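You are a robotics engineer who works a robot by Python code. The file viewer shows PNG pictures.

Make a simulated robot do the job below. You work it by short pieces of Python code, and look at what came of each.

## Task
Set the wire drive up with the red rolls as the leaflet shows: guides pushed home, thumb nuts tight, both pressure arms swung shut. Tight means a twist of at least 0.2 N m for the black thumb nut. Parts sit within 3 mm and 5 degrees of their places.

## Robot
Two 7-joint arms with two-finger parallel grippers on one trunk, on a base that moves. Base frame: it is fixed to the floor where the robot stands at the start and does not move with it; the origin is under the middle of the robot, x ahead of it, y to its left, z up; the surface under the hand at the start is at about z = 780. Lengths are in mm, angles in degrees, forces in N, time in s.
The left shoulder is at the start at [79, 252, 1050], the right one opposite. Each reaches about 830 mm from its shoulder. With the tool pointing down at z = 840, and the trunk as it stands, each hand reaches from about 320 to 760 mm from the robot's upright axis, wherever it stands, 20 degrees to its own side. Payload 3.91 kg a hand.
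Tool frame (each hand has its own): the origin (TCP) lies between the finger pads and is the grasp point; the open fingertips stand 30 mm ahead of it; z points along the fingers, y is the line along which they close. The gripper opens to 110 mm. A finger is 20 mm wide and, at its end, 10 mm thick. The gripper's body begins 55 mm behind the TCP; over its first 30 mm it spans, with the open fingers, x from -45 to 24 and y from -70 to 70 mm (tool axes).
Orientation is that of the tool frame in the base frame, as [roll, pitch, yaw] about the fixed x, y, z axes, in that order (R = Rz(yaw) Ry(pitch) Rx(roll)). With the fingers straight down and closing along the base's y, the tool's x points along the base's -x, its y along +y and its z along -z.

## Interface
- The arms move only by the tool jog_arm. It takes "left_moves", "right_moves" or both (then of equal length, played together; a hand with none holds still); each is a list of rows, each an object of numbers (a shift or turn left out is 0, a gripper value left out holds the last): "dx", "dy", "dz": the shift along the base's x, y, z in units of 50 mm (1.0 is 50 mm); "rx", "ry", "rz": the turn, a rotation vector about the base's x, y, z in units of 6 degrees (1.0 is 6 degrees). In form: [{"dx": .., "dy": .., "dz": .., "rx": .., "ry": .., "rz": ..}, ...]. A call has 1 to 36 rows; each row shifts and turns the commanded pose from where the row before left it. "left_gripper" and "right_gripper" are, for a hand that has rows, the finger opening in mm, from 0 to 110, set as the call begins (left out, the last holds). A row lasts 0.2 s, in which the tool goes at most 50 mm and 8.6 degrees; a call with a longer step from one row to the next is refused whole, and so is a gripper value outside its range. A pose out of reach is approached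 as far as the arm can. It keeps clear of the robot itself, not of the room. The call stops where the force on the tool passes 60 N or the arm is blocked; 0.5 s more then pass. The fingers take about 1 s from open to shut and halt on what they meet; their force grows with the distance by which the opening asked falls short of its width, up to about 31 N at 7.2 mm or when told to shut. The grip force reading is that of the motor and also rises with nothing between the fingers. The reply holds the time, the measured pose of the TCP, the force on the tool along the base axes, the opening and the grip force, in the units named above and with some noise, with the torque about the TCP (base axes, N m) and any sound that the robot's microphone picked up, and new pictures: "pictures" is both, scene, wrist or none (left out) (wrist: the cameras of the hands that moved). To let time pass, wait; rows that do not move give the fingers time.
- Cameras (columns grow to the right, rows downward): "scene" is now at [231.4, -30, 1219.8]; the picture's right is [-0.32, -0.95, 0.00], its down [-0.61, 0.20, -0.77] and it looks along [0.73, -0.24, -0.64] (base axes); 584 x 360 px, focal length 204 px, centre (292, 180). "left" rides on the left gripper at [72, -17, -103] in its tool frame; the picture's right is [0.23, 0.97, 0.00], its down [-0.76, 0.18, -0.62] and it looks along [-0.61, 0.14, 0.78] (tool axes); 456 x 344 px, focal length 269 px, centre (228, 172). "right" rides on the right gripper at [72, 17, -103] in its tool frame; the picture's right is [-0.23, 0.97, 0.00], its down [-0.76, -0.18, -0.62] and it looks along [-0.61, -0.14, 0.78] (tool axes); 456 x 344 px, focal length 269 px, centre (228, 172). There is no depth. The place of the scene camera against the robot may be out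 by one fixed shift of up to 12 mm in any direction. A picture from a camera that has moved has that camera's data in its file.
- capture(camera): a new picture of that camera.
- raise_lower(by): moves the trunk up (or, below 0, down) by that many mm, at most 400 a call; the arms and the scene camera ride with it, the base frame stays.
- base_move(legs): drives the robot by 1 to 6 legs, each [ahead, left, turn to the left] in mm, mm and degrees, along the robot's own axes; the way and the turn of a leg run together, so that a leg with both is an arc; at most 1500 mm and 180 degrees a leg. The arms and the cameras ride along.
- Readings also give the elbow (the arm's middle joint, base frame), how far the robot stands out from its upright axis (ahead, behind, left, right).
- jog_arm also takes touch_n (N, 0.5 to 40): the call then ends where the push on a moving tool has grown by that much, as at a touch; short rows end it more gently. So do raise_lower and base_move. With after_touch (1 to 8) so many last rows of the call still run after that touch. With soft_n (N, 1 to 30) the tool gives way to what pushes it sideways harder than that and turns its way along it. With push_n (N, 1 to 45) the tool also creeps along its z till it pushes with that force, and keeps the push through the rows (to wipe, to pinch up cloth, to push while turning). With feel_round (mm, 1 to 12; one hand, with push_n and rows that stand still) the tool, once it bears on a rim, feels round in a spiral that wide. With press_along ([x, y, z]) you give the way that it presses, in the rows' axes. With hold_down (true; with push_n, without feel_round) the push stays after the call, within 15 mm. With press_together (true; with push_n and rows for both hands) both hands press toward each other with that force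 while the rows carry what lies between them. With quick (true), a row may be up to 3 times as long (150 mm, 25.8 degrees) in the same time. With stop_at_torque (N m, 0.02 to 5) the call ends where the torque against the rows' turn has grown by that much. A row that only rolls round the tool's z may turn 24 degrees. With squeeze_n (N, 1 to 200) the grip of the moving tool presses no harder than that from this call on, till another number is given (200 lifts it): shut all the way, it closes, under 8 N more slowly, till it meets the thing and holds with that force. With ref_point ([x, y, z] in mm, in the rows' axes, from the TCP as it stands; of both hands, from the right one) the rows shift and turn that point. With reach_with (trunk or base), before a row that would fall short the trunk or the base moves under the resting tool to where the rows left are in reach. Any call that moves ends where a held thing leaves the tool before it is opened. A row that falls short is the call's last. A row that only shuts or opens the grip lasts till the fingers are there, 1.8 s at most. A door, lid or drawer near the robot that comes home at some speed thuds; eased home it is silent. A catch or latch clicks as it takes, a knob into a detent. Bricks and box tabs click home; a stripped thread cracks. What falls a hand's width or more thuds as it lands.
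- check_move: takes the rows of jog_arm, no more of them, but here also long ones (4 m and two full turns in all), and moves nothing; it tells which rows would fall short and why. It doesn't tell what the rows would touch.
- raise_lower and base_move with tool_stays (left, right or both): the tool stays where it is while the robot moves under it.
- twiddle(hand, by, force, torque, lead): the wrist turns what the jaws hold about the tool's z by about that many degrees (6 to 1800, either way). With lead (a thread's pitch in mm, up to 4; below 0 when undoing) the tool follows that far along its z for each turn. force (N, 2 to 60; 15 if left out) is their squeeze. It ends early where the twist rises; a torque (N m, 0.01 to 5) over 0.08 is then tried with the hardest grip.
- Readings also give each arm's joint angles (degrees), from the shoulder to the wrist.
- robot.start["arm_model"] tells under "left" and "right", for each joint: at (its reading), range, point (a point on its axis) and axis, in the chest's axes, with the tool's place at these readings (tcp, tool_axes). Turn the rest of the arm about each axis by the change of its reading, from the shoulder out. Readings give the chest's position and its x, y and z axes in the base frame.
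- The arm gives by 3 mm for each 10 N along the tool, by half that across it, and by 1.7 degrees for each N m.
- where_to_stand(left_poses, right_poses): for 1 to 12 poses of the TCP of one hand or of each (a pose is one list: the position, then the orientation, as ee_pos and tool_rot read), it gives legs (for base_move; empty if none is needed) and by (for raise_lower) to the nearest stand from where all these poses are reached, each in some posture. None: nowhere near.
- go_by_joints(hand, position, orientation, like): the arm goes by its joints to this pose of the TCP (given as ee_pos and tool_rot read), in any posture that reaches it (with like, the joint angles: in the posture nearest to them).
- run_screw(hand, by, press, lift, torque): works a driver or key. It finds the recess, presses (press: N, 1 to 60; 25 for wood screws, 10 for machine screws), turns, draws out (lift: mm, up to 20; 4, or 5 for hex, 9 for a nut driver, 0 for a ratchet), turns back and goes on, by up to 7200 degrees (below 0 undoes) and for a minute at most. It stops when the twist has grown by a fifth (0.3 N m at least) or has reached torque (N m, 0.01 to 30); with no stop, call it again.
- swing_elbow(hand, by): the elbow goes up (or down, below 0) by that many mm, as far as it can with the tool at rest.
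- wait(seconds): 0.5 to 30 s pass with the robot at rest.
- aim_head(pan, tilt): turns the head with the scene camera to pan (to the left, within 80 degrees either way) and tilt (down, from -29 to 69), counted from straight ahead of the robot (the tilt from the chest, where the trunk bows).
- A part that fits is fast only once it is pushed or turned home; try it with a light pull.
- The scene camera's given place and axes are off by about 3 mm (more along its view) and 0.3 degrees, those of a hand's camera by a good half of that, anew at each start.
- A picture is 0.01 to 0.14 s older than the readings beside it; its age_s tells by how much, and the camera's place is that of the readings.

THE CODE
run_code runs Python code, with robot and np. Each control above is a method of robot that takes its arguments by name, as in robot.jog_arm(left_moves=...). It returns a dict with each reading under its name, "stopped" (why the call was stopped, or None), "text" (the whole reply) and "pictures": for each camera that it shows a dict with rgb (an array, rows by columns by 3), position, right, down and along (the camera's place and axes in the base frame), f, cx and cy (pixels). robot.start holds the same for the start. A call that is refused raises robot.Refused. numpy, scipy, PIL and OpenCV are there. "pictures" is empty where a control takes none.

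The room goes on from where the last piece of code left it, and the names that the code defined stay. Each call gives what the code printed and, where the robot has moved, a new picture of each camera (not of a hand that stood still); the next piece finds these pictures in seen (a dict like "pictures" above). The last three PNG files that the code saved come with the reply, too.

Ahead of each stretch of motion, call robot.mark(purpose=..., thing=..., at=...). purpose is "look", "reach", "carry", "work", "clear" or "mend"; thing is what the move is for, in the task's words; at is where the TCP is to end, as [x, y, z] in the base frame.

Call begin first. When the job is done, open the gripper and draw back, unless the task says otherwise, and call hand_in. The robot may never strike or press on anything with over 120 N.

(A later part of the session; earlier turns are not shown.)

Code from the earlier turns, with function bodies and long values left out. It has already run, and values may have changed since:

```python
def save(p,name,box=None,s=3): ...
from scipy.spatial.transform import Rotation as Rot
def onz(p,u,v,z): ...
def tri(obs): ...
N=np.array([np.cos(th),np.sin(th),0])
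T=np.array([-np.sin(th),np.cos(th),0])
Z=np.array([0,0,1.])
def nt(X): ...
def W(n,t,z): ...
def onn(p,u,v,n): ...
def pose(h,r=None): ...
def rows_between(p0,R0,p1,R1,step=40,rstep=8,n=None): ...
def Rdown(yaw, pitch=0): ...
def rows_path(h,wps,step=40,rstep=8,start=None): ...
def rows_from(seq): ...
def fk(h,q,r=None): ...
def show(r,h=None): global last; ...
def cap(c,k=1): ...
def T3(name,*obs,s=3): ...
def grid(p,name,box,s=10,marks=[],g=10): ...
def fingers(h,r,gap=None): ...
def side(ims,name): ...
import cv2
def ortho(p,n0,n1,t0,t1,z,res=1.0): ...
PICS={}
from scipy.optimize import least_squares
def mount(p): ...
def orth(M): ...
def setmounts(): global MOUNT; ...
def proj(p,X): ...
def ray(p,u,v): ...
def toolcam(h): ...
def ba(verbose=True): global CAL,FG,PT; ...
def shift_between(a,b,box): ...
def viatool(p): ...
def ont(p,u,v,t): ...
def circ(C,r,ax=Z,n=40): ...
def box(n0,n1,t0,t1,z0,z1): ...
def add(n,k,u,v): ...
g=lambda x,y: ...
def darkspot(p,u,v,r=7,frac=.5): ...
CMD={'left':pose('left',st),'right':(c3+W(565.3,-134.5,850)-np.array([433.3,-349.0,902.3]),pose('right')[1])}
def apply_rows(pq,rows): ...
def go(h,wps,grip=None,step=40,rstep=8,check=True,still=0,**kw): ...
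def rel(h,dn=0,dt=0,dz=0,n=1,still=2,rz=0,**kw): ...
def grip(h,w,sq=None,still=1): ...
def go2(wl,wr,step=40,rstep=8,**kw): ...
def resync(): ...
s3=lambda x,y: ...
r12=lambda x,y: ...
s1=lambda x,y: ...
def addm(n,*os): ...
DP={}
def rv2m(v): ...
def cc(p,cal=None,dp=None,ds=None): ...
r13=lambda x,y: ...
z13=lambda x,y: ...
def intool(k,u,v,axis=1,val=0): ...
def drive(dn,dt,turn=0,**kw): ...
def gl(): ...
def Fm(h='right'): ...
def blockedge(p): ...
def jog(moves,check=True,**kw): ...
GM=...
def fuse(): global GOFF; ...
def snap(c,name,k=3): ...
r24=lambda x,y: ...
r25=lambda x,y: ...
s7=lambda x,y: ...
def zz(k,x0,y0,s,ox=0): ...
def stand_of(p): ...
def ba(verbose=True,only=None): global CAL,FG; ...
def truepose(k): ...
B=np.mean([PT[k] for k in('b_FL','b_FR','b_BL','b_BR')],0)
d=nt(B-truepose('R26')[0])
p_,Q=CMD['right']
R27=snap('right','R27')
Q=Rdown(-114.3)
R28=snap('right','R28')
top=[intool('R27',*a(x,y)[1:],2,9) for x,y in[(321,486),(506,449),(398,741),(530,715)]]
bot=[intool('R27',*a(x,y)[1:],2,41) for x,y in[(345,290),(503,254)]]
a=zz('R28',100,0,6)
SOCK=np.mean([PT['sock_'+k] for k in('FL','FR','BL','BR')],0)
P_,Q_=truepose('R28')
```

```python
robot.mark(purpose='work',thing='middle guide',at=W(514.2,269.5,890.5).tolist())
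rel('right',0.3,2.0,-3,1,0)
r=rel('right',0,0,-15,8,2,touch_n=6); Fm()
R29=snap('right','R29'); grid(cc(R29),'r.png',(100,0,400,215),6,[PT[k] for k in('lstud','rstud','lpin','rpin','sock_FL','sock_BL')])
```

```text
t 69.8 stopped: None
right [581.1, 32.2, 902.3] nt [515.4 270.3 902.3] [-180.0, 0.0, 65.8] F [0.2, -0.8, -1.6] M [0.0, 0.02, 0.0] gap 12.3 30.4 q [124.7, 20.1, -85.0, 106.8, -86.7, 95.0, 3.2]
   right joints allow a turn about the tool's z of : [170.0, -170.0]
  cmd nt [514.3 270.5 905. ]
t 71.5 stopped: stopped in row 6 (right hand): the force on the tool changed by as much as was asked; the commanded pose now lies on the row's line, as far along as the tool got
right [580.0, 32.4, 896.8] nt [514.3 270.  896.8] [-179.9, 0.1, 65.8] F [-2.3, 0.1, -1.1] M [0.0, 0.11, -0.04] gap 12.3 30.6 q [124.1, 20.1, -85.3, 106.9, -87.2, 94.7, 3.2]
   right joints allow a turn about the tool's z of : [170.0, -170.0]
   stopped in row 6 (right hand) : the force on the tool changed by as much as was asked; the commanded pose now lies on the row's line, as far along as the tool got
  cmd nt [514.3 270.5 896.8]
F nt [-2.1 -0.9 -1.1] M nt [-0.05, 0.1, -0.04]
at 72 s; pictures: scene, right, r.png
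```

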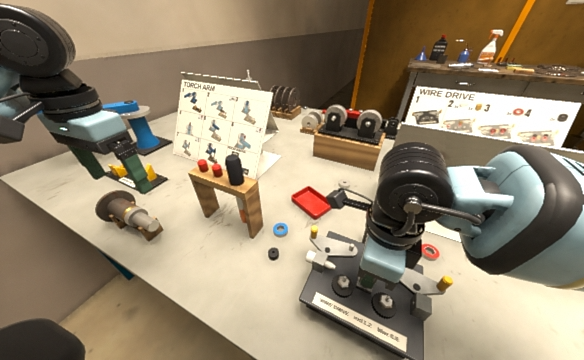

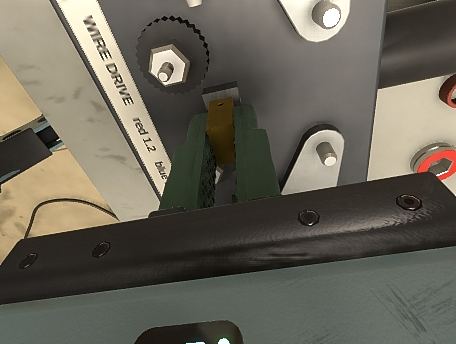

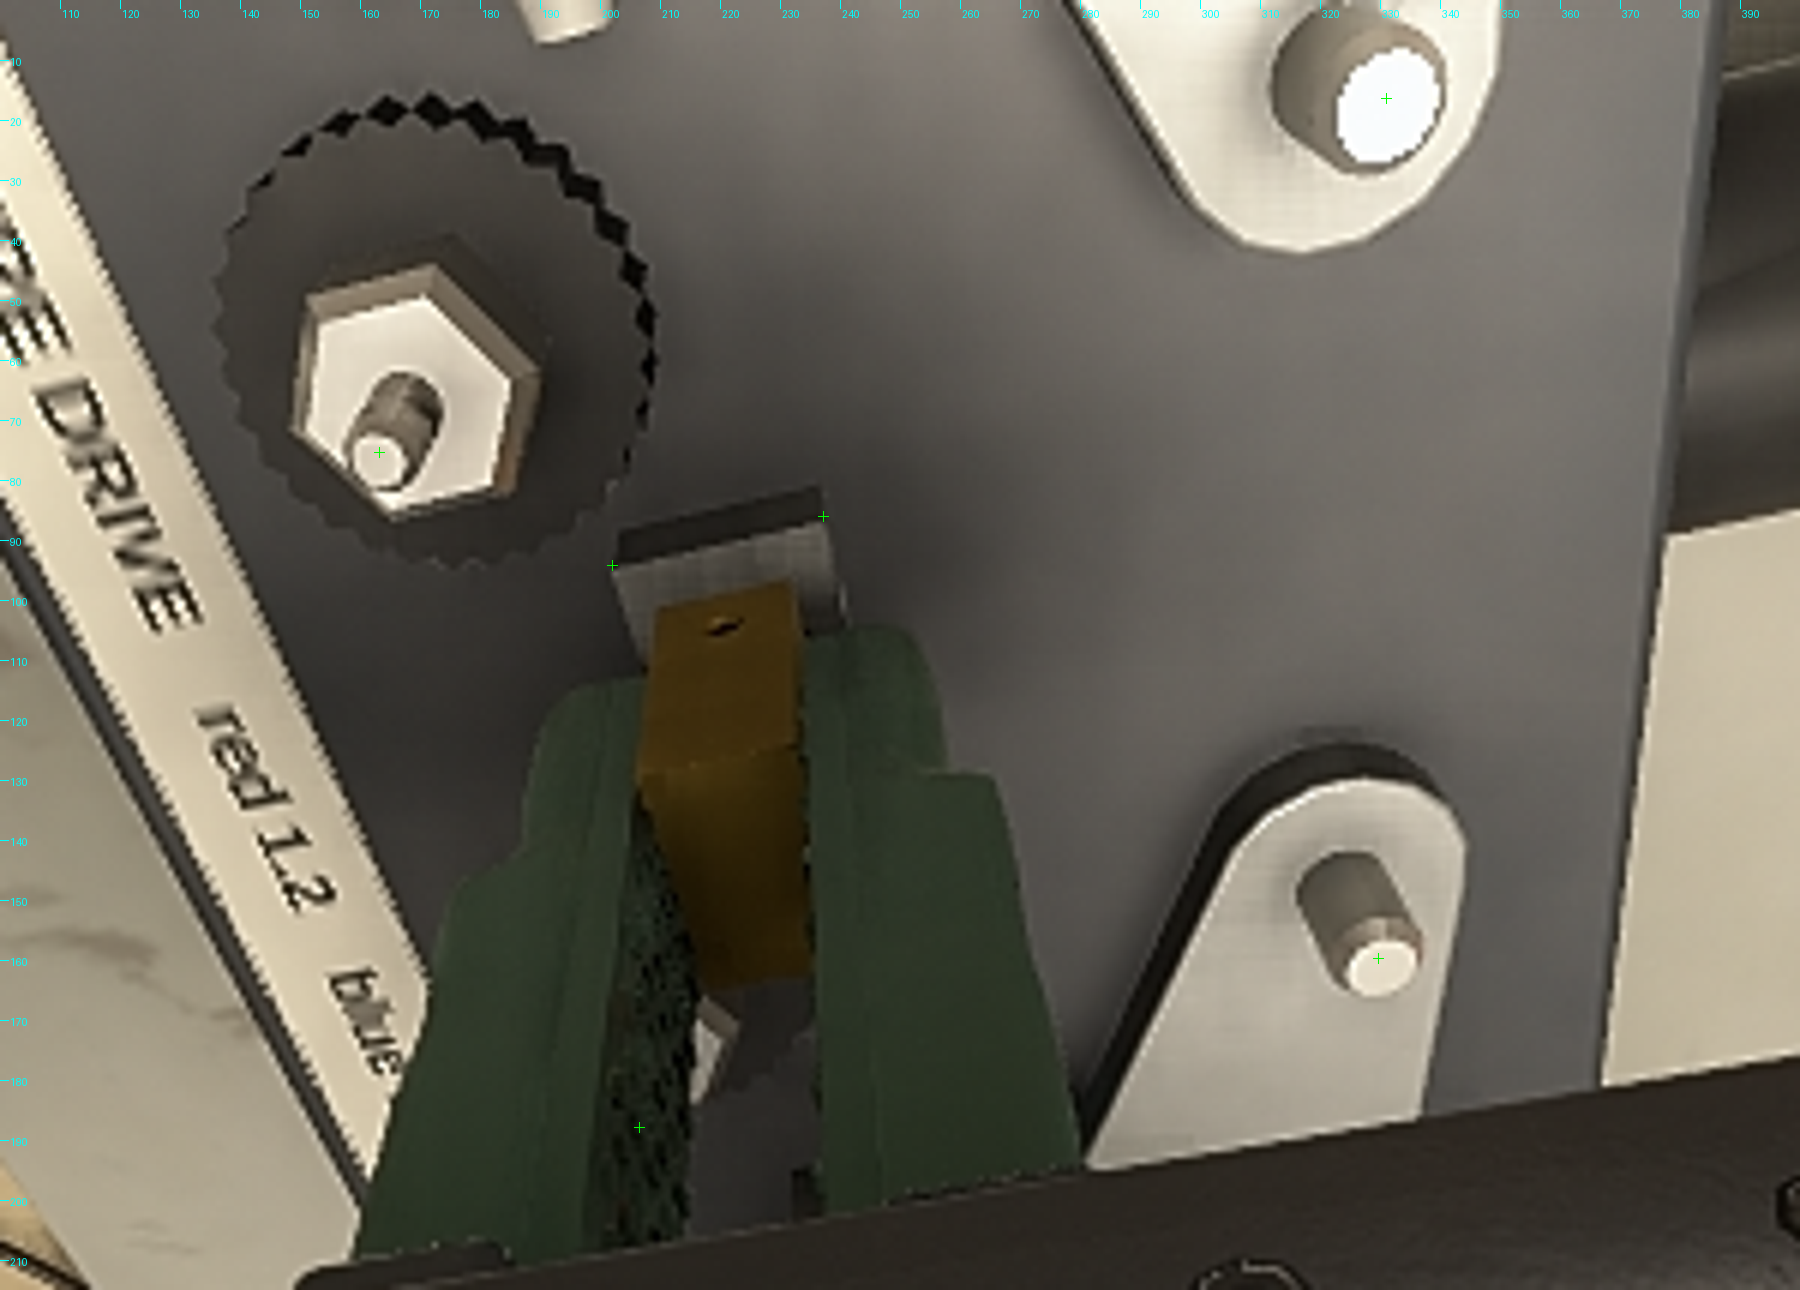

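```python
def locate(k,obs):
    for n,o in obs.items(): add(n,*o)
    X=np.array([PT[n] for n in obs]); uv=np.array([o[1:] for o in obs.values()])
    f=lambda x:np.r_[((proj(cc(k,None,{k:x}),X)-uv)/.35).ravel(),x/[.8,.8,.8,.08,.08,.08]]
    s=least_squares(f,np.zeros(6)); DP[k]=s.x; P,Q=truepose(k); print('true',nt(P),Q.as_euler('xyz',degrees=True),'res',np.round(s.fun[:-6]*.35,1)); return P,Q
a=zz('R29',100,0,6)
P_,Q_=locate('R29',dict(lstud=a(378,461),lpin=a(1388,106),rpin=a(1382,968),sock_FL=a(611,571),sock_BL=a(827,519)))
print(Q_.inv().apply(SOCK-P_))
r=rel('right',-0.6,-0.6,-3,2,2); Fm()
```

```text
true [514.5 269.5 896.1] [-179.9    0.1   65.8] res [ 0.1 -0.2  0.2 -0.1 -0.2 -0.4  0.2  0.1 -0.4  0.6]
[-0.2 -0.3 46.6]
t 72.4 stopped: None
right [578.5, 32.6, 894.2] nt [512.9 269.6 894.2] [180.0, 0.1, 65.7] F [-0.1, -2.3, 1.0] M [-0.1, 0.01, -0.02] gap 12.3 30.6 q [123.9, 20.0, -85.5, 107.2, -87.7, 94.5, 3.5]
   left_mean force : [-0.04, 0.28, 0.33]
   right_mean force : [-0.92, -2.45, 0.43]
   right joints allow a turn about the tool's z of : [170.0, -170.0]
  cmd nt [513.7 269.9 893.8]
F nt [ 0.2 -2.6  0.4] M nt [-0.1, -0.03, -0.02]
at 72 s; pictures: scene
```

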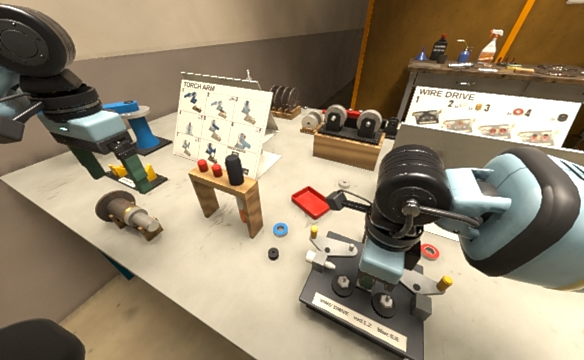

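```python
r=rel('right',0,-0.8,-10,5,2); Fm()
R30=snap('right','R30'); grid(cc(R30),'r.png',(100,0,400,215),6,[PT[k] for k in('lstud','rstud','lpin','rpin','sock_FL','sock_BL')])
```

```text
t 73.9 stopped: None
right [579.6, 30.9, 890.8] nt [514.6 268.5 890.8] [179.9, 0.0, 65.8] F [0.7, -2.4, 13.1] M [-0.13, 0.11, 0.01] gap 12.3 31.2 q [123.4, 20.3, -85.7, 107.4, -88.3, 94.2, 3.4]
   left_mean force : [-0.16, 0.01, -0.4]
   right_mean force : [2.06, -1.25, 13.67]
   right joints allow a turn about the tool's z of : [170.0, -170.0]
   heard : snap
  cmd nt [513.7 269.1 883.8]
F nt [ 2.4 -0.3 13.7] M nt [-0.16, 0.05, 0.01]
at 74 s; pictures: scene, right, r.png
```

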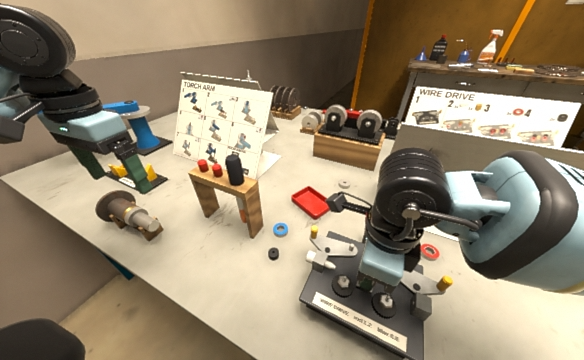

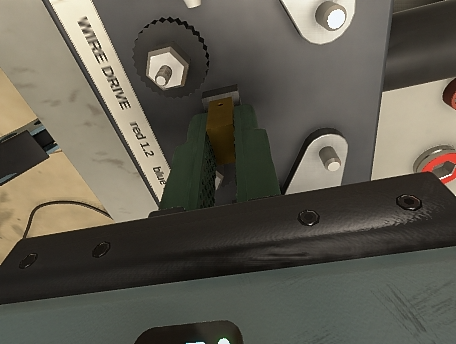

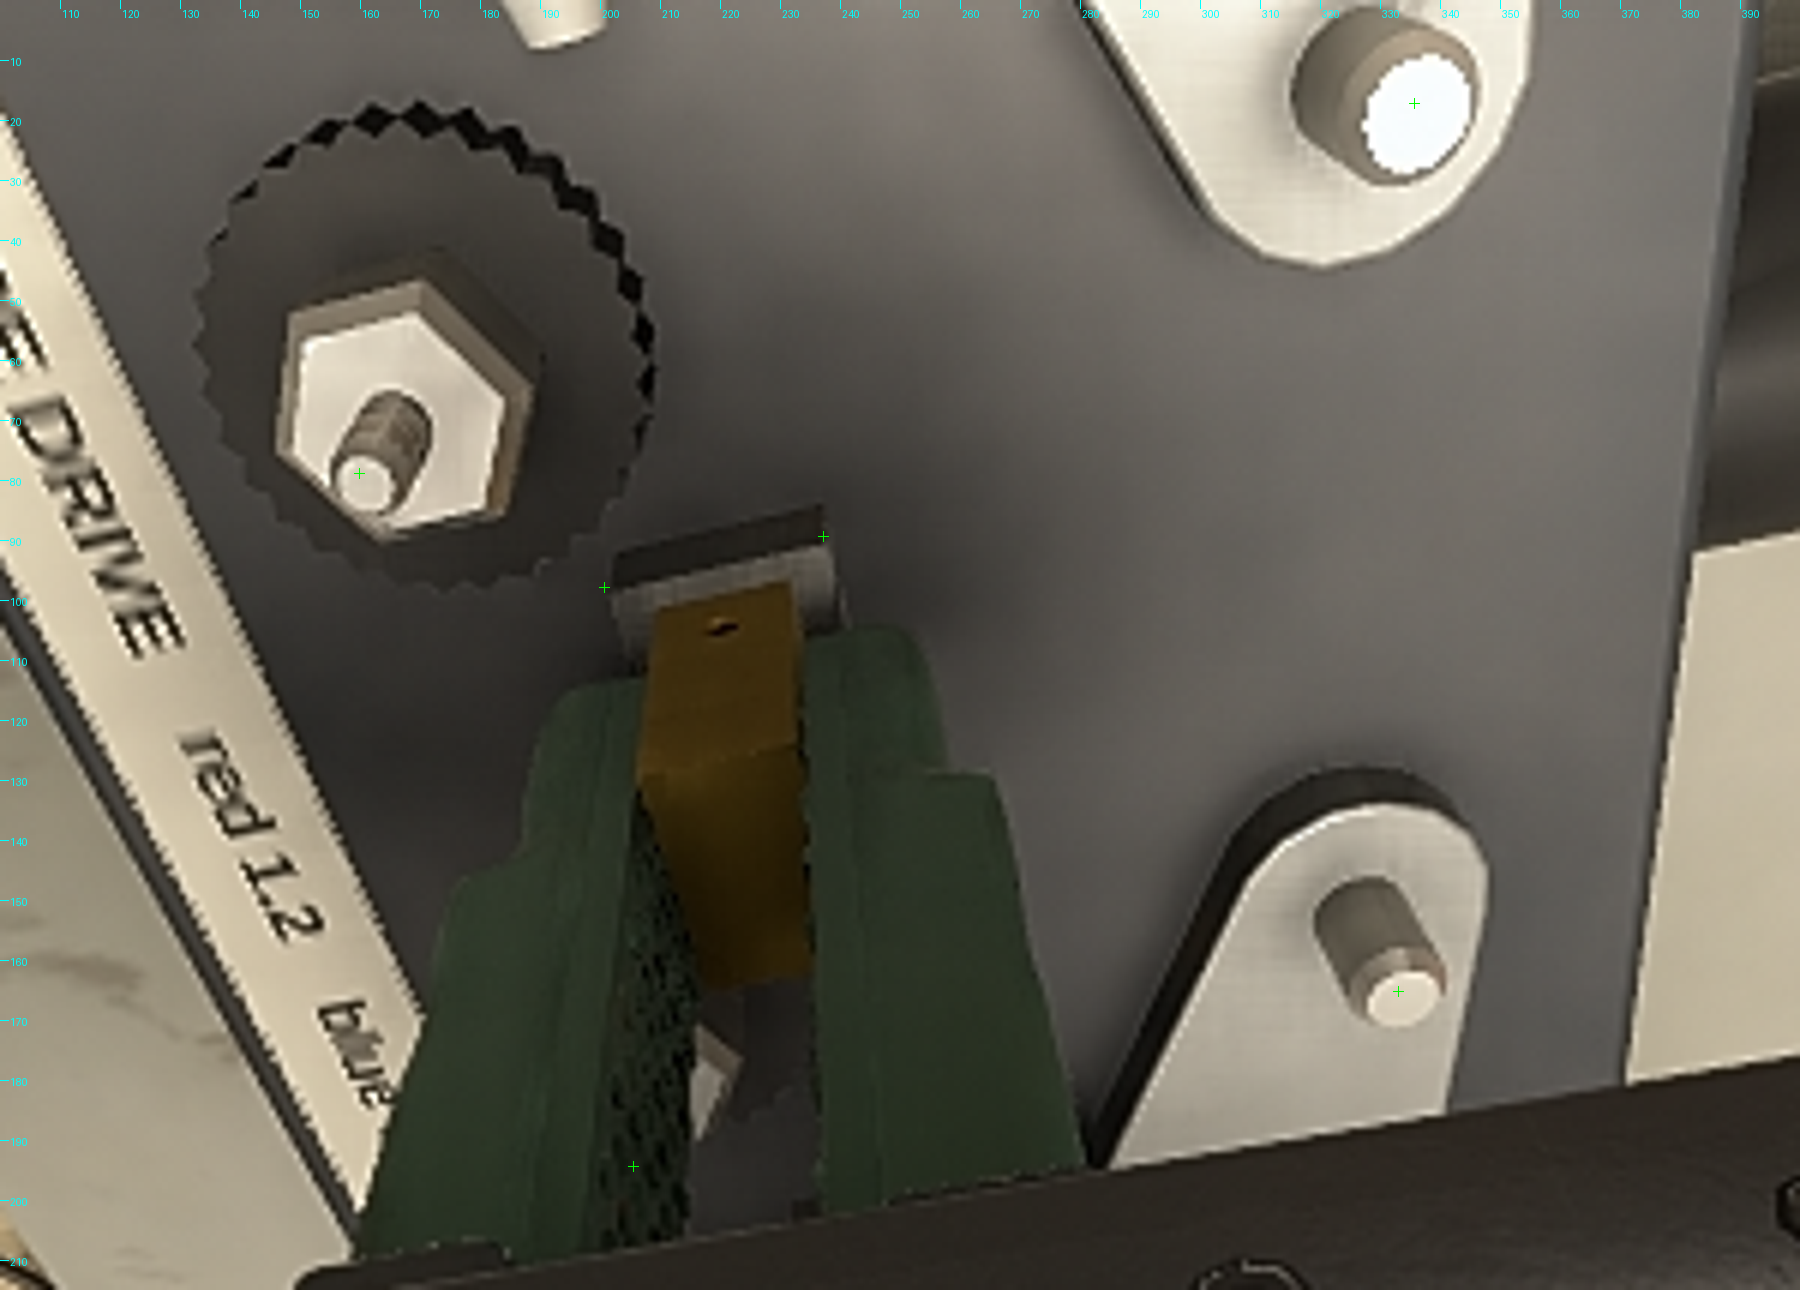

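```python
def sockedge(p):
    a=np.asarray(p['rgb'],float).mean(2)[86:98,218:223].mean(1); d=np.diff(a); i=np.argmax(d); w=d[i-1:i+2].clip(0); return 86+i+1+(w[2]-w[0])/w.sum()
print(sockedge(R29),sockedge(R30))
r=rel('right',0.4,0,7.5,4,2); Fm(); print(sockedge(cap('right',2)))
```

```text
90.71778140293638 94.34025270758123
t 75.2 stopped: None
right [579.7, 30.9, 890.8] nt [514.7 268.5 890.8] [179.9, 0.1, 65.8] F [0.0, -3.4, -5.9] M [-0.07, -0.06, 0.0] gap 12.3 30.8 q [123.5, 20.2, -85.7, 107.5, -88.2, 94.3, 3.6]
   left_mean force : [-0.13, -0.08, -0.5]
   right_mean force : [-0.27, -2.71, -6.71]
   right joints allow a turn about the tool's z of : [170.0, -170.0]
  cmd nt [514.1 269.1 891.3]
F nt [ 0.9 -2.6 -6.7] M nt [-0.04, -0.08, 0.0]
94.37643097643098
at 75 s; pictures: scene
```

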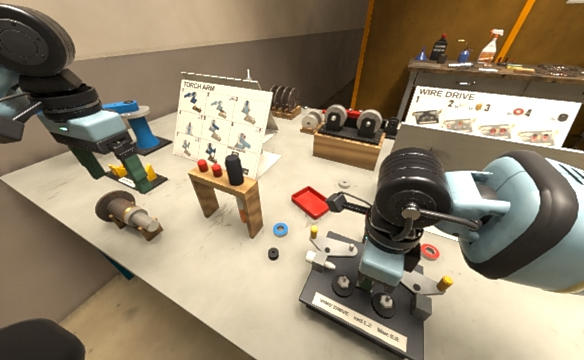

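```python
robot.mark(purpose='clear',thing='middle guide',at=W(514,269,925).tolist())
rel('right',0,-0.3,-1.5,1,1,right_gripper=24)
Q=Rdown(-114.4)
go('right',[(W(514,269,905),Q),(W(514,272,924),Q)],step=20)
robot.mark(purpose='reach',thing='inlet guide',at=W(513.7,401,877).tolist())
go('right',[(W(514,385,922),Q),(W(513.7,403,908),Q),(W(513.7,403,890),Q),(W(513.7,401,878),Q)],grip=0,step=25,still=1)
R31=snap('right','R31'); grid(cc(R31),'r.png',(100,0,400,215),5,[PT[k] for k in('lknob','lpiv','plFL')])
```

```text
t 75.9 stopped: None
right [581.1, 33.5, 892.5] nt [514.9 271.5 892.5] [179.9, 0.1, 65.8] F [-0.5, -0.5, -0.4] M [-0.02, 0.03, 0.03] gap 24.4 0.2 q [123.6, 20.0, -85.6, 107.1, -88.1, 94.3, 3.4]
   right joints allow a turn about the tool's z of : [170.0, -170.0]
  cmd nt [514.1 268.8 889.8]
t 76.6 stopped: None
right [580.1, 35.7, 926.2] nt [513.1 273.  926.2] [179.9, 0.1, 65.8] F [0.5, -0.3, -0.6] M [0.01, 0.02, -0.01] gap 24.4 0.0 q [126.5, 19.2, -82.9, 106.0, -84.5, 97.1, 3.5]
   right joints allow a turn about the tool's z of : [170.0, -170.0]
  cmd nt [514. 272. 924.]
t 78.6 stopped: None
right [633.4, 151.5, 879.0] nt [513.5 400.5 879. ] [179.9, 0.1, 65.4] F [-0.7, 0.1, -0.3] M [0.01, -0.02, 0.02] gap 0.1 21.4 q [123.1, -2.5, -87.4, 83.8, -90.2, 92.7, 2.9]
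   right joints allow a turn about the tool's z of : [170.0, -170.0]
  cmd nt [513.7 401.  878. ]
at 79 s; pictures: scene, right, r.png
```

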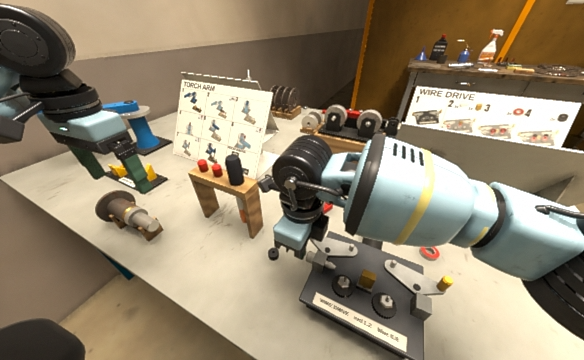

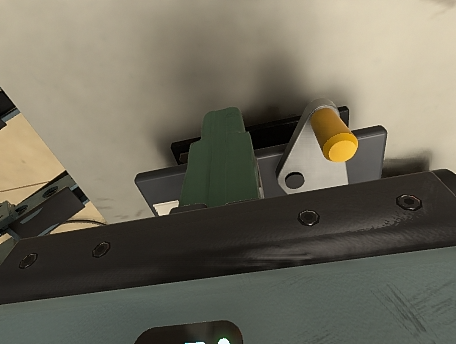

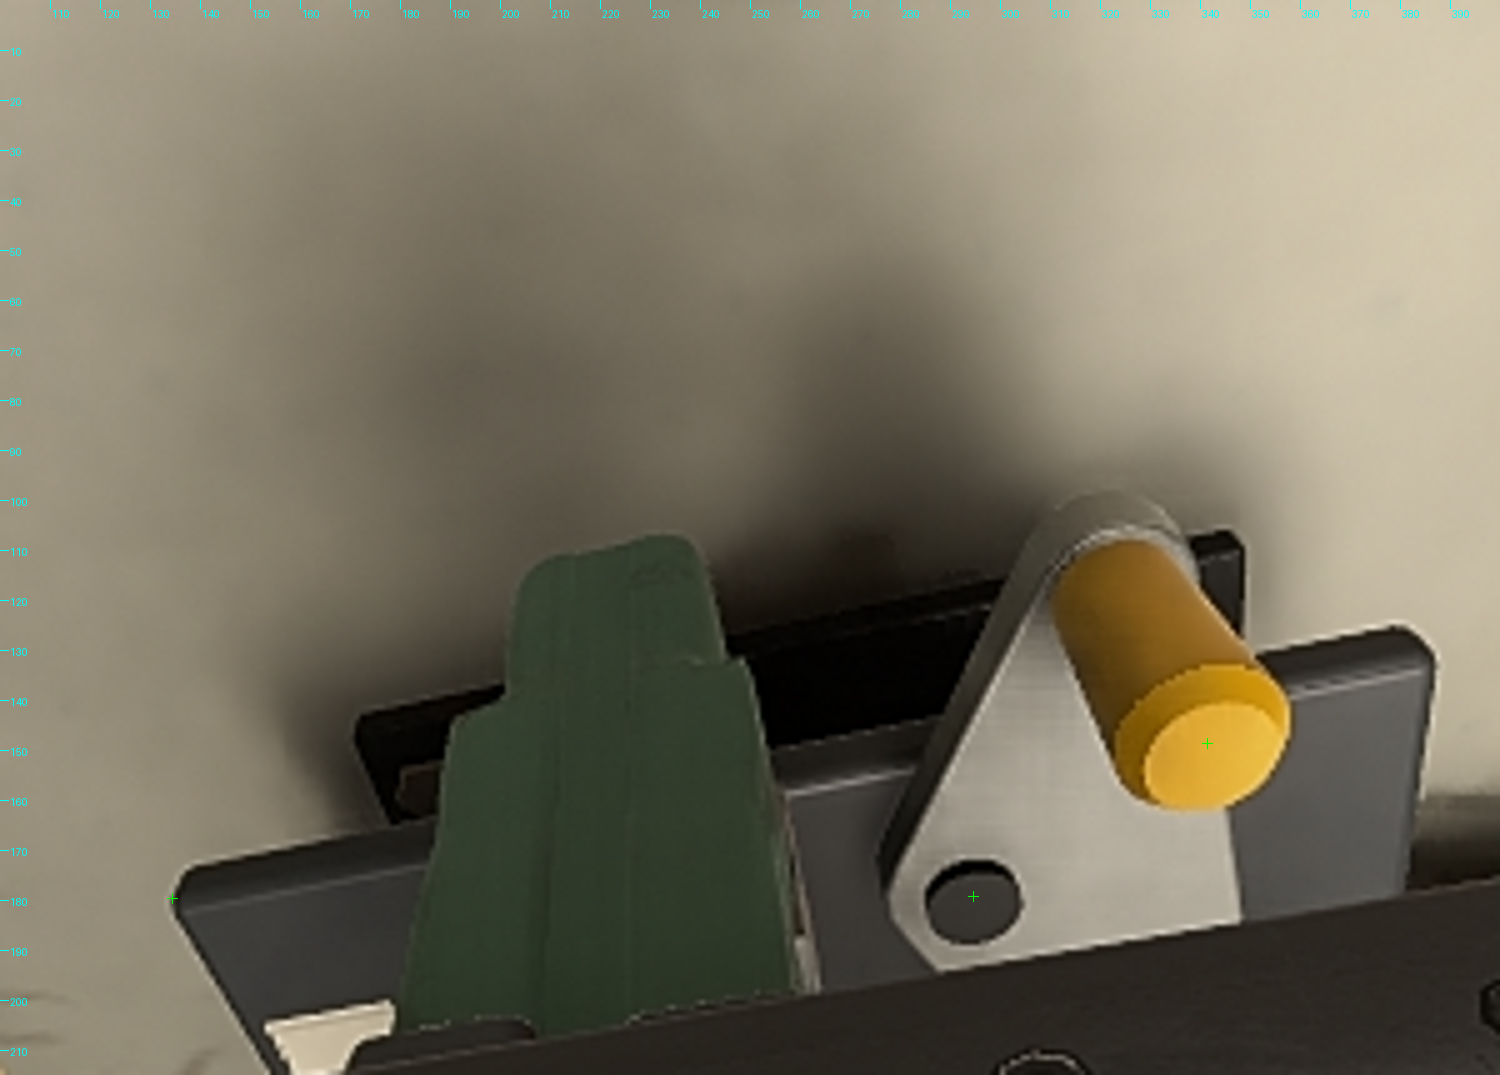

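```python
robot.mark(purpose='work',thing='inlet guide',at=W(513.7,394.5,878).tolist())
r=go('right',[(W(513.8,394,878),Q),(W(514.3,378.5,877.5),Rot.from_rotvec(-2*N,degrees=True)*Q)],step=2.5,still=3,check=False); Fm()
R32=snap('right','R32'); grid(cc(R32),'r.png',(100,0,400,215),5,[PT[k] for k in('lknob','lpiv','plFL')])
```

```text
t 81.3 stopped: None
right [630.6, 145.1, 877.5] nt [513.6 393.5 877.5] [179.6, -0.6, 65.9] F [22.5, 34.0, -4.1] M [0.68, -0.41, 0.08] gap 0.1 21.5 q [123.1, -0.1, -87.2, 86.9, -90.4, 92.1, 3.2]
   left_mean force : [0.01, 0.37, -0.01]
   right_mean force : [21.53, 33.47, -4.17]
   right joints allow a turn about the tool's z of : [170.0, -170.0]
  cmd nt [514.3 378.5 877.5]
F nt [ 5.7 39.4 -4.2] M nt [0.79, -0.09, 0.08]
at 81 s; pictures: scene, right, left, r.png
```

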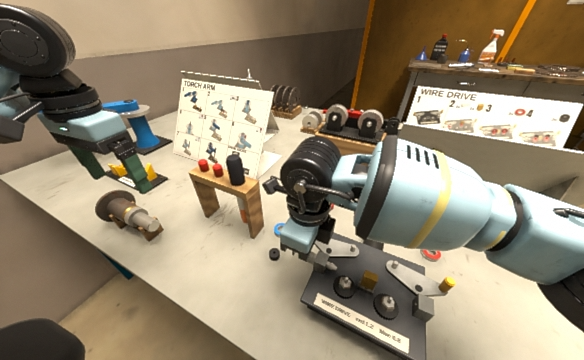

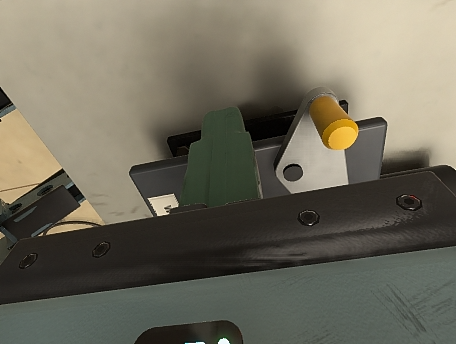

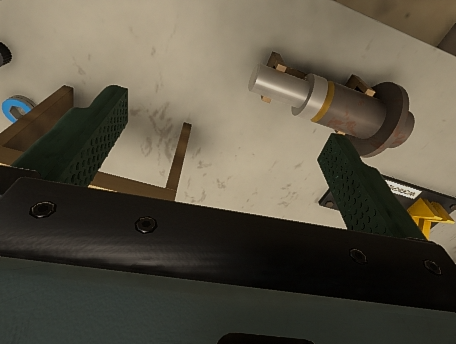

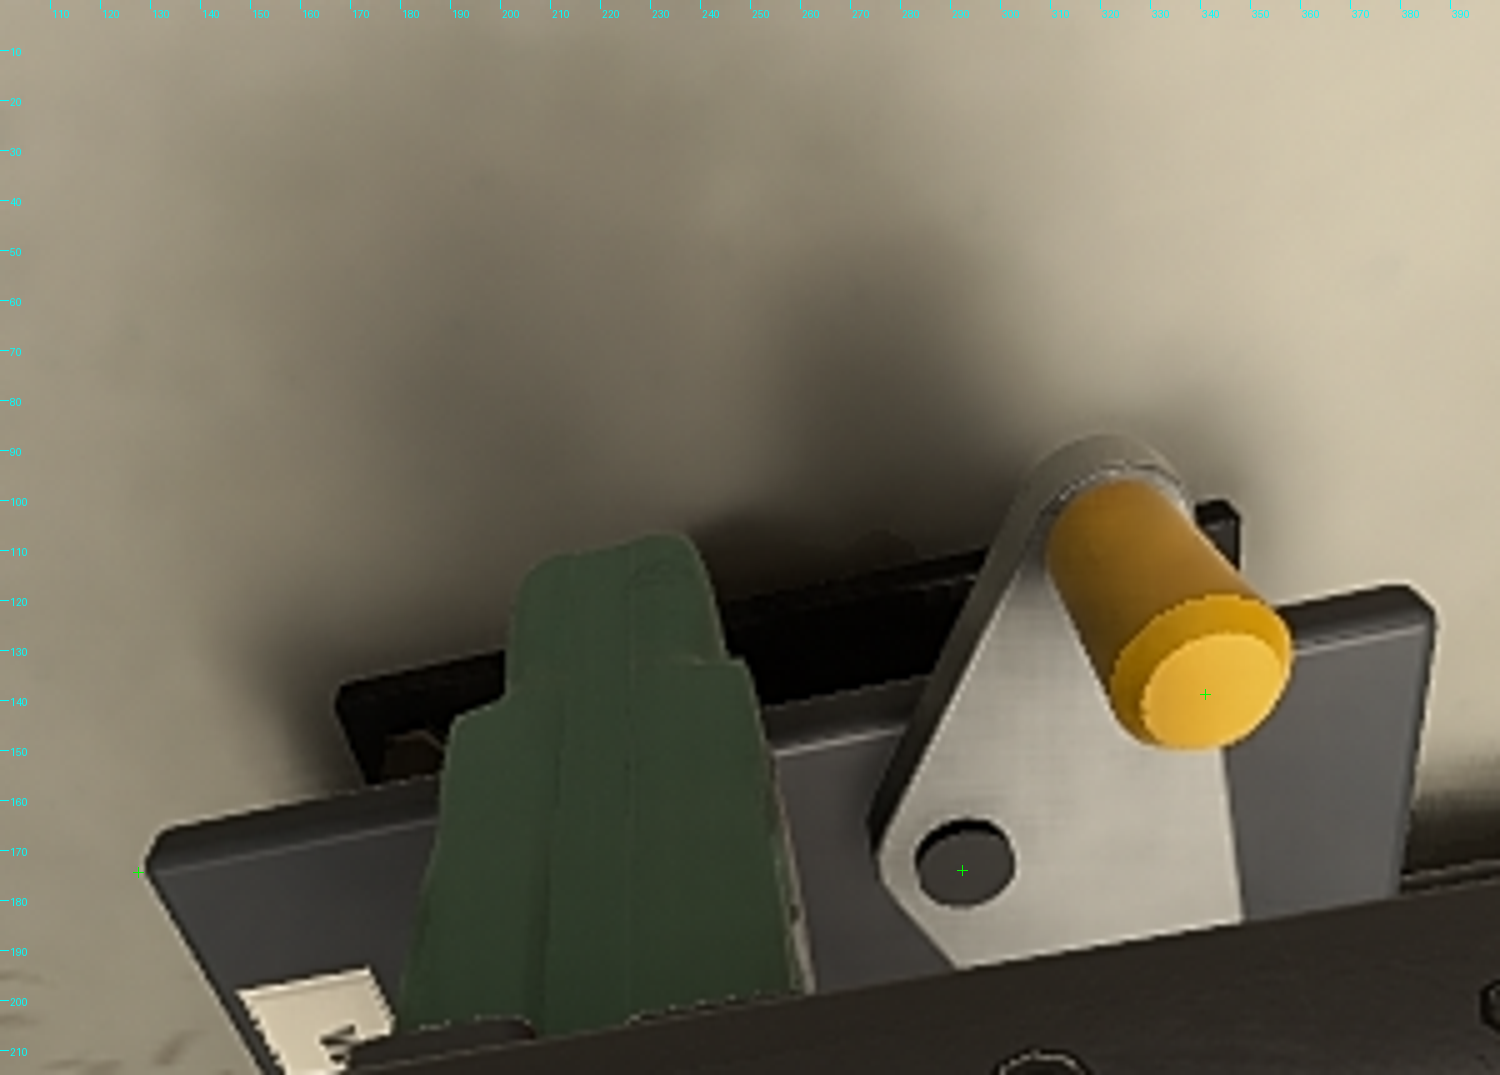

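```python
r1=nt(PT['red1'])
ims=[ortho(cc(k),r1[0]-30,r1[0]+30,r1[1]-30,r1[1]+30,794,.125) for k in('R12','R24','R28')]
side(ims,'a.png')
robot.mark(purpose='clear',thing='inlet guide',at=W(514,400,930).tolist())
go('right',[(W(513.8,399,878),Q),(W(514,400,900),Q),(W(516,390,930),Q)],step=12)
R33=snap('right','R33'); S8=snap('scene','S8'); grid(cc(S8),'s.png',(265,215,460,330),8,GM[:4])
```

```text
t 83.2 stopped: None
right [629.9, 141.7, 930.4] nt [514.4 390.2 930.4] [-179.9, -0.1, 65.6] F [0.9, -0.2, 0.0] M [0.05, 0.0, 0.02] gap 0.1 21.9 q [127.3, -1.0, -83.2, 84.6, -86.1, 97.0, 2.5]
   right joints allow a turn about the tool's z of : [170.0, -170.0]
  cmd nt [516. 390. 930.]
at 83 s; pictures: scene, right, left, a.png, s.png
```

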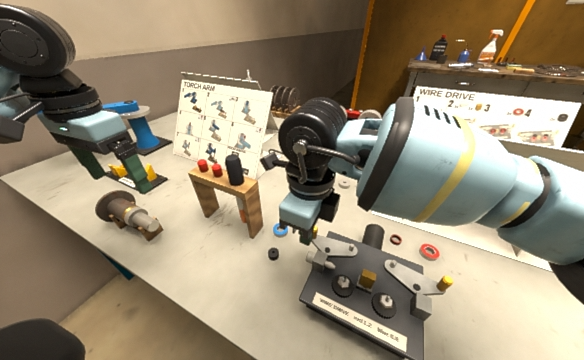

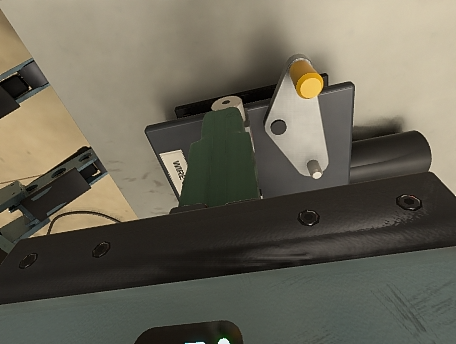

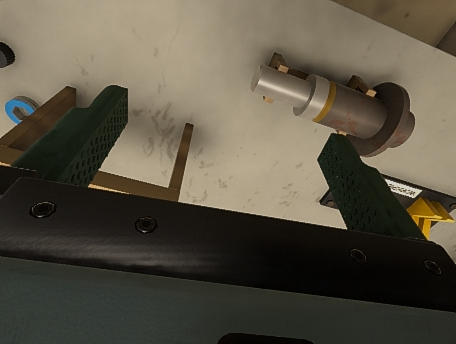

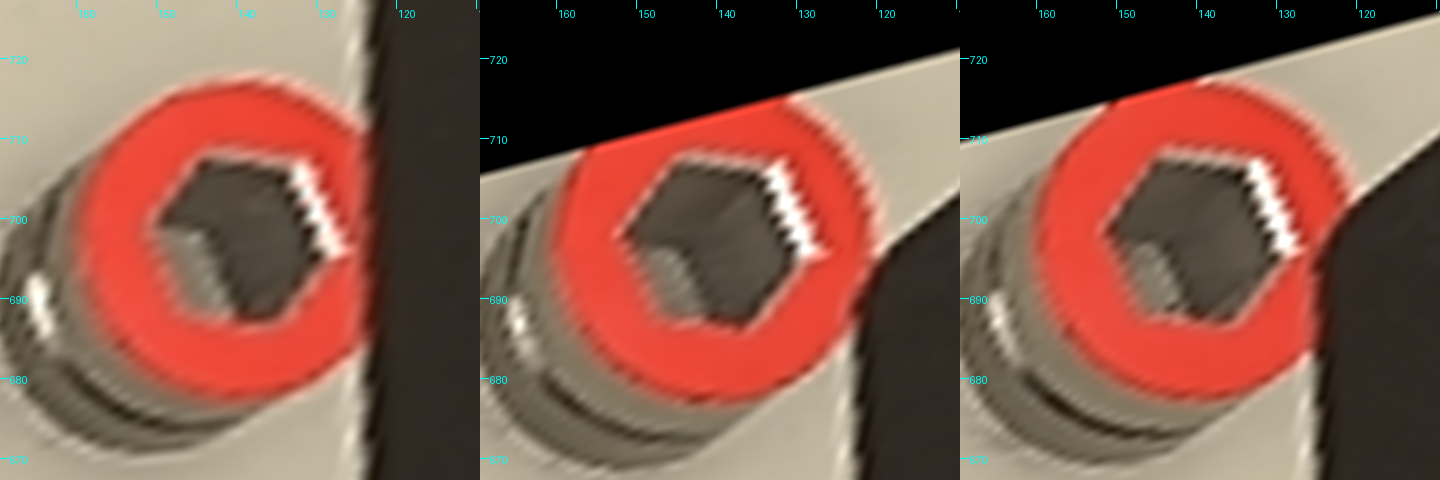

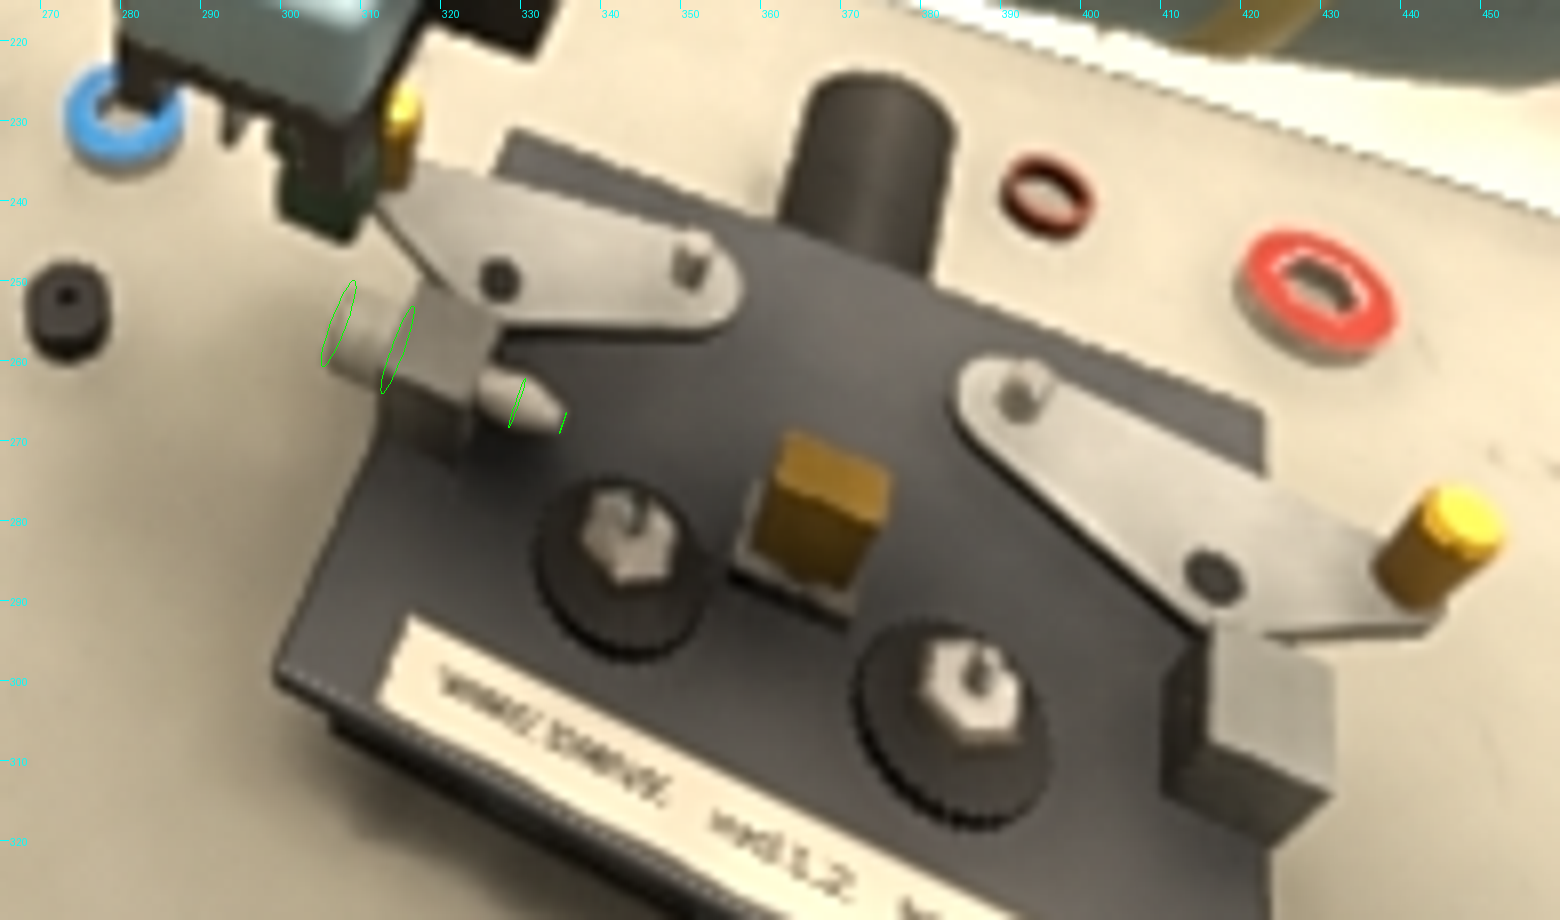

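```python
Qr=Rdown(-90.4)
robot.mark(purpose='reach',thing='red roll',at=W(697.3,139.5,813).tolist())
go('right',[(W(650,200,925),Rdown(-97)),(W(690,148,895),Qr),(W(697.3,140,860),Qr)],grip=56,step=38,still=1)
R34=snap('right','R34'); save(R34,'r.png',(0,0,456,240),3)
ortho(cc(R34),r1[0]-30,r1[0]+30,r1[1]-30,r1[1]+30,794,.08).save('a.png')
```

```text
t 85.7 stopped: None
right [691.0, -163.0, 860.7] nt [696.4 138.2 860.7] [-179.9, 0.1, 89.7] F [-0.1, 0.4, 0.0] M [0.02, -0.03, 0.0] gap 56.2 0.1 q [120.1, 29.5, -85.8, 77.1, -93.1, 92.5, -60.2]
   right joints allow a turn about the tool's z of : [230.0, -110.0]
  cmd nt [697.3 140.  860. ]
at 86 s; pictures: scene, right, r.png, a.png
```

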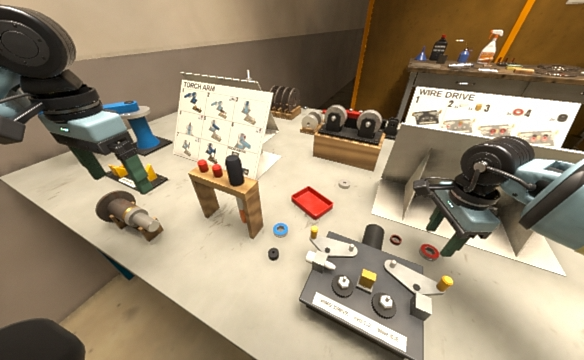

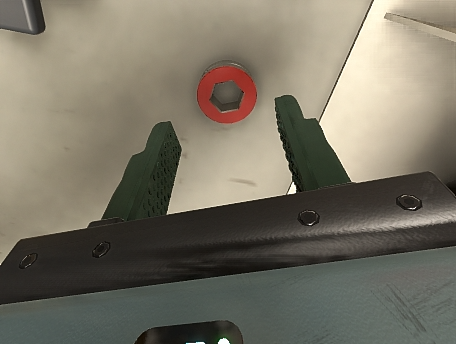

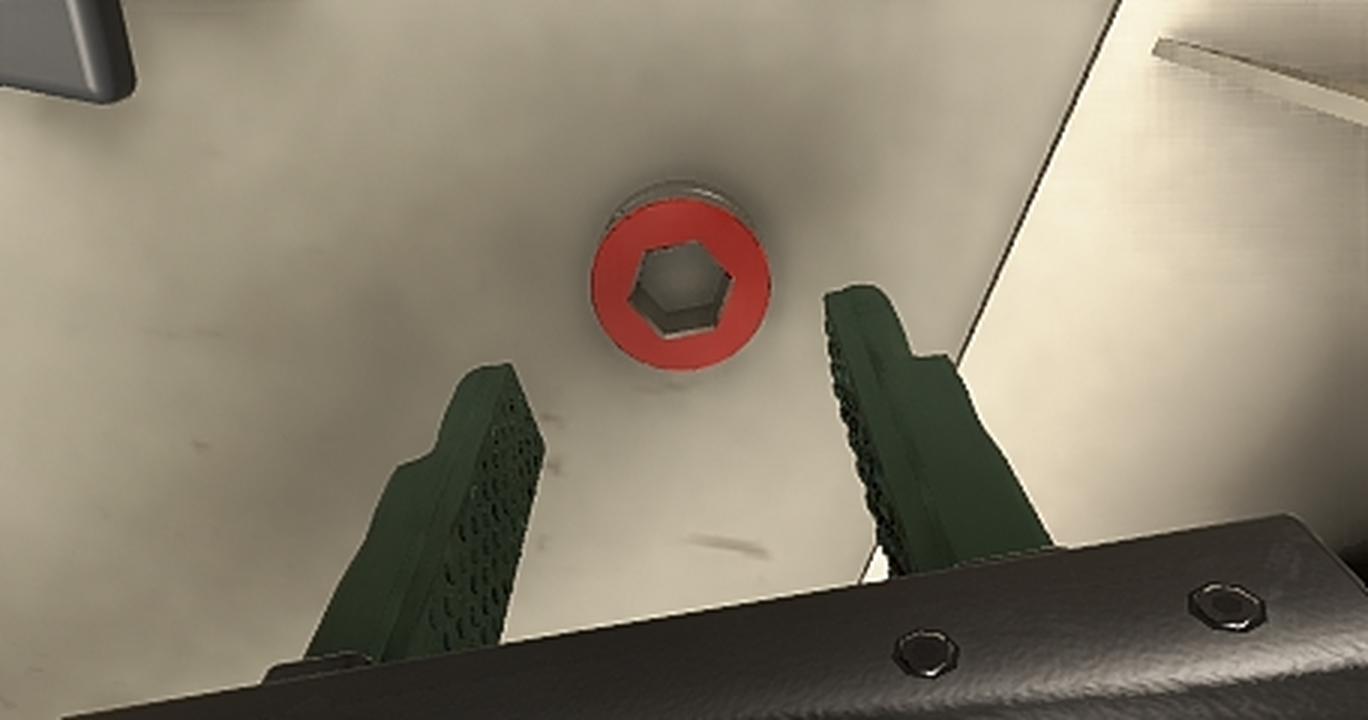

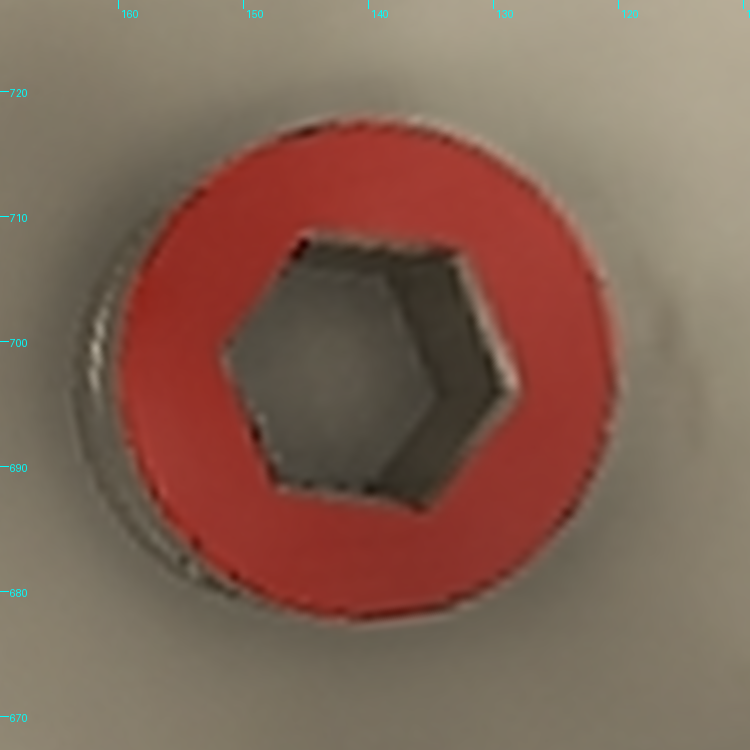

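```python
def planeimg(c,O,ex,ey,half,res):
    s=(np.arange(int(2*half/res))+.5)*res-half; xx,yy=np.meshgrid(s,s)
    uv=proj(c,O+xx[...,None]*ex+yy[...,None]*ey)-.5
    return cv2.remap(np.asarray(c['rgb']).astype(np.float32),uv[...,0].astype(np.float32),uv[...,1].astype(np.float32),cv2.INTER_LINEAR),xx,yy
def fithex(c,O,ex,ey,rmax=16):
    im,xx,yy=planeimg(c,O,ex,ey,26,.25); red=(im[...,0]-im[...,1])/(im.sum(2)+10); hi=np.percentile(red,90); m=np.clip((red-.25*hi)/(.5*hi),0,1)
    ctr=np.array([(m*xx).sum(),(m*yy).sum()])/m.sum(); best=None
    for it in range(2):
      sel=np.hypot(xx-ctr[0],yy-ctr[1])<rmax; x,y,mm=xx[sel],yy[sel],m[sel]; best=None
      def f(q):
        an=np.radians(q[2]+30+60*np.arange(6)); d=np.max(np.outer(x-q[0],np.cos(an))+np.outer(y-q[1],np.sin(an)),1)-q[3]
        return 1/(1+np.exp(-d/.3))-mm
      for a0 in(-20,0,20):
        s=least_squares(f,[*ctr,a0,10.3])
        if best is None or s.cost<best.cost: best=s
      ctr=best.x[:2]
    q=best.x; q[2]=(q[2]+30)%60-30; return q
q=fithex(cc(R34),W(r1[0],r1[1],794),N,T); print(q)
C=W(r1[0]+q[0],r1[1]+q[1],794); P_,_=truepose('R34'); print(nt(C),nt(P_))
e=.5*(CMD['right'][0]-P_); e[2]=0
go('right',[(C+Z*19.5+e,Rdown(-114.5+q[2]))],step=16,still=1)
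grip('right',0); Fm()
R35=snap('right','R35'); save(R35,'r.png',(140,60,320,215),6)
def tcam(k): t=cc(toolcam(PICS[k]['cam'])); t['rgb']=PICS[k]['rgb']; return t
print(fithex(tcam('R35'),np.array([0,0,19.]),np.array([0,1.,0]),np.array([1.,0,0])))
```

```text
[ 0.4  0.2 22.4 10.5]
[697.7 139.7 794. ] [697.1 138.9 860.6]
t 86.7 stopped: None
right [693.0, -160.5, 813.4] nt [697.2 141.3 813.4] [-179.9, 0.3, 87.9] F [0.1, 0.6, -0.3] M [0.0, 0.01, -0.01] gap 56.2 0.0 q [115.9, 28.9, -87.2, 76.0, -95.9, 88.1, -58.9]
   right joints allow a turn about the tool's z of : [230.0, -110.0]
  cmd nt [697.8 140.2 813.5]
t 87.8 stopped: None
right [693.0, -160.5, 813.2] nt [697.2 141.3 813.2] [-179.9, 0.3, 87.9] F [-0.6, -0.7, -0.6] M [-0.02, -0.01, 0.0] gap 39.2 31.4 q [115.9, 29.0, -87.2, 76.1, -95.9, 88.1, -58.8]
   left_mean force : [0.08, -0.13, -0.05]
   right_mean force : [-0.09, -0.18, 0.06]
   right joints allow a turn about the tool's z of : [230.0, -110.0]
  cmd nt [697.8 140.2 813.5]
F nt [-0.  -0.2  0.1] M nt [-0.01, -0.02, 0.0]
[-0.2 -1.2 -0.1 10.7]
at 88 s; pictures: scene, right, r.png
```

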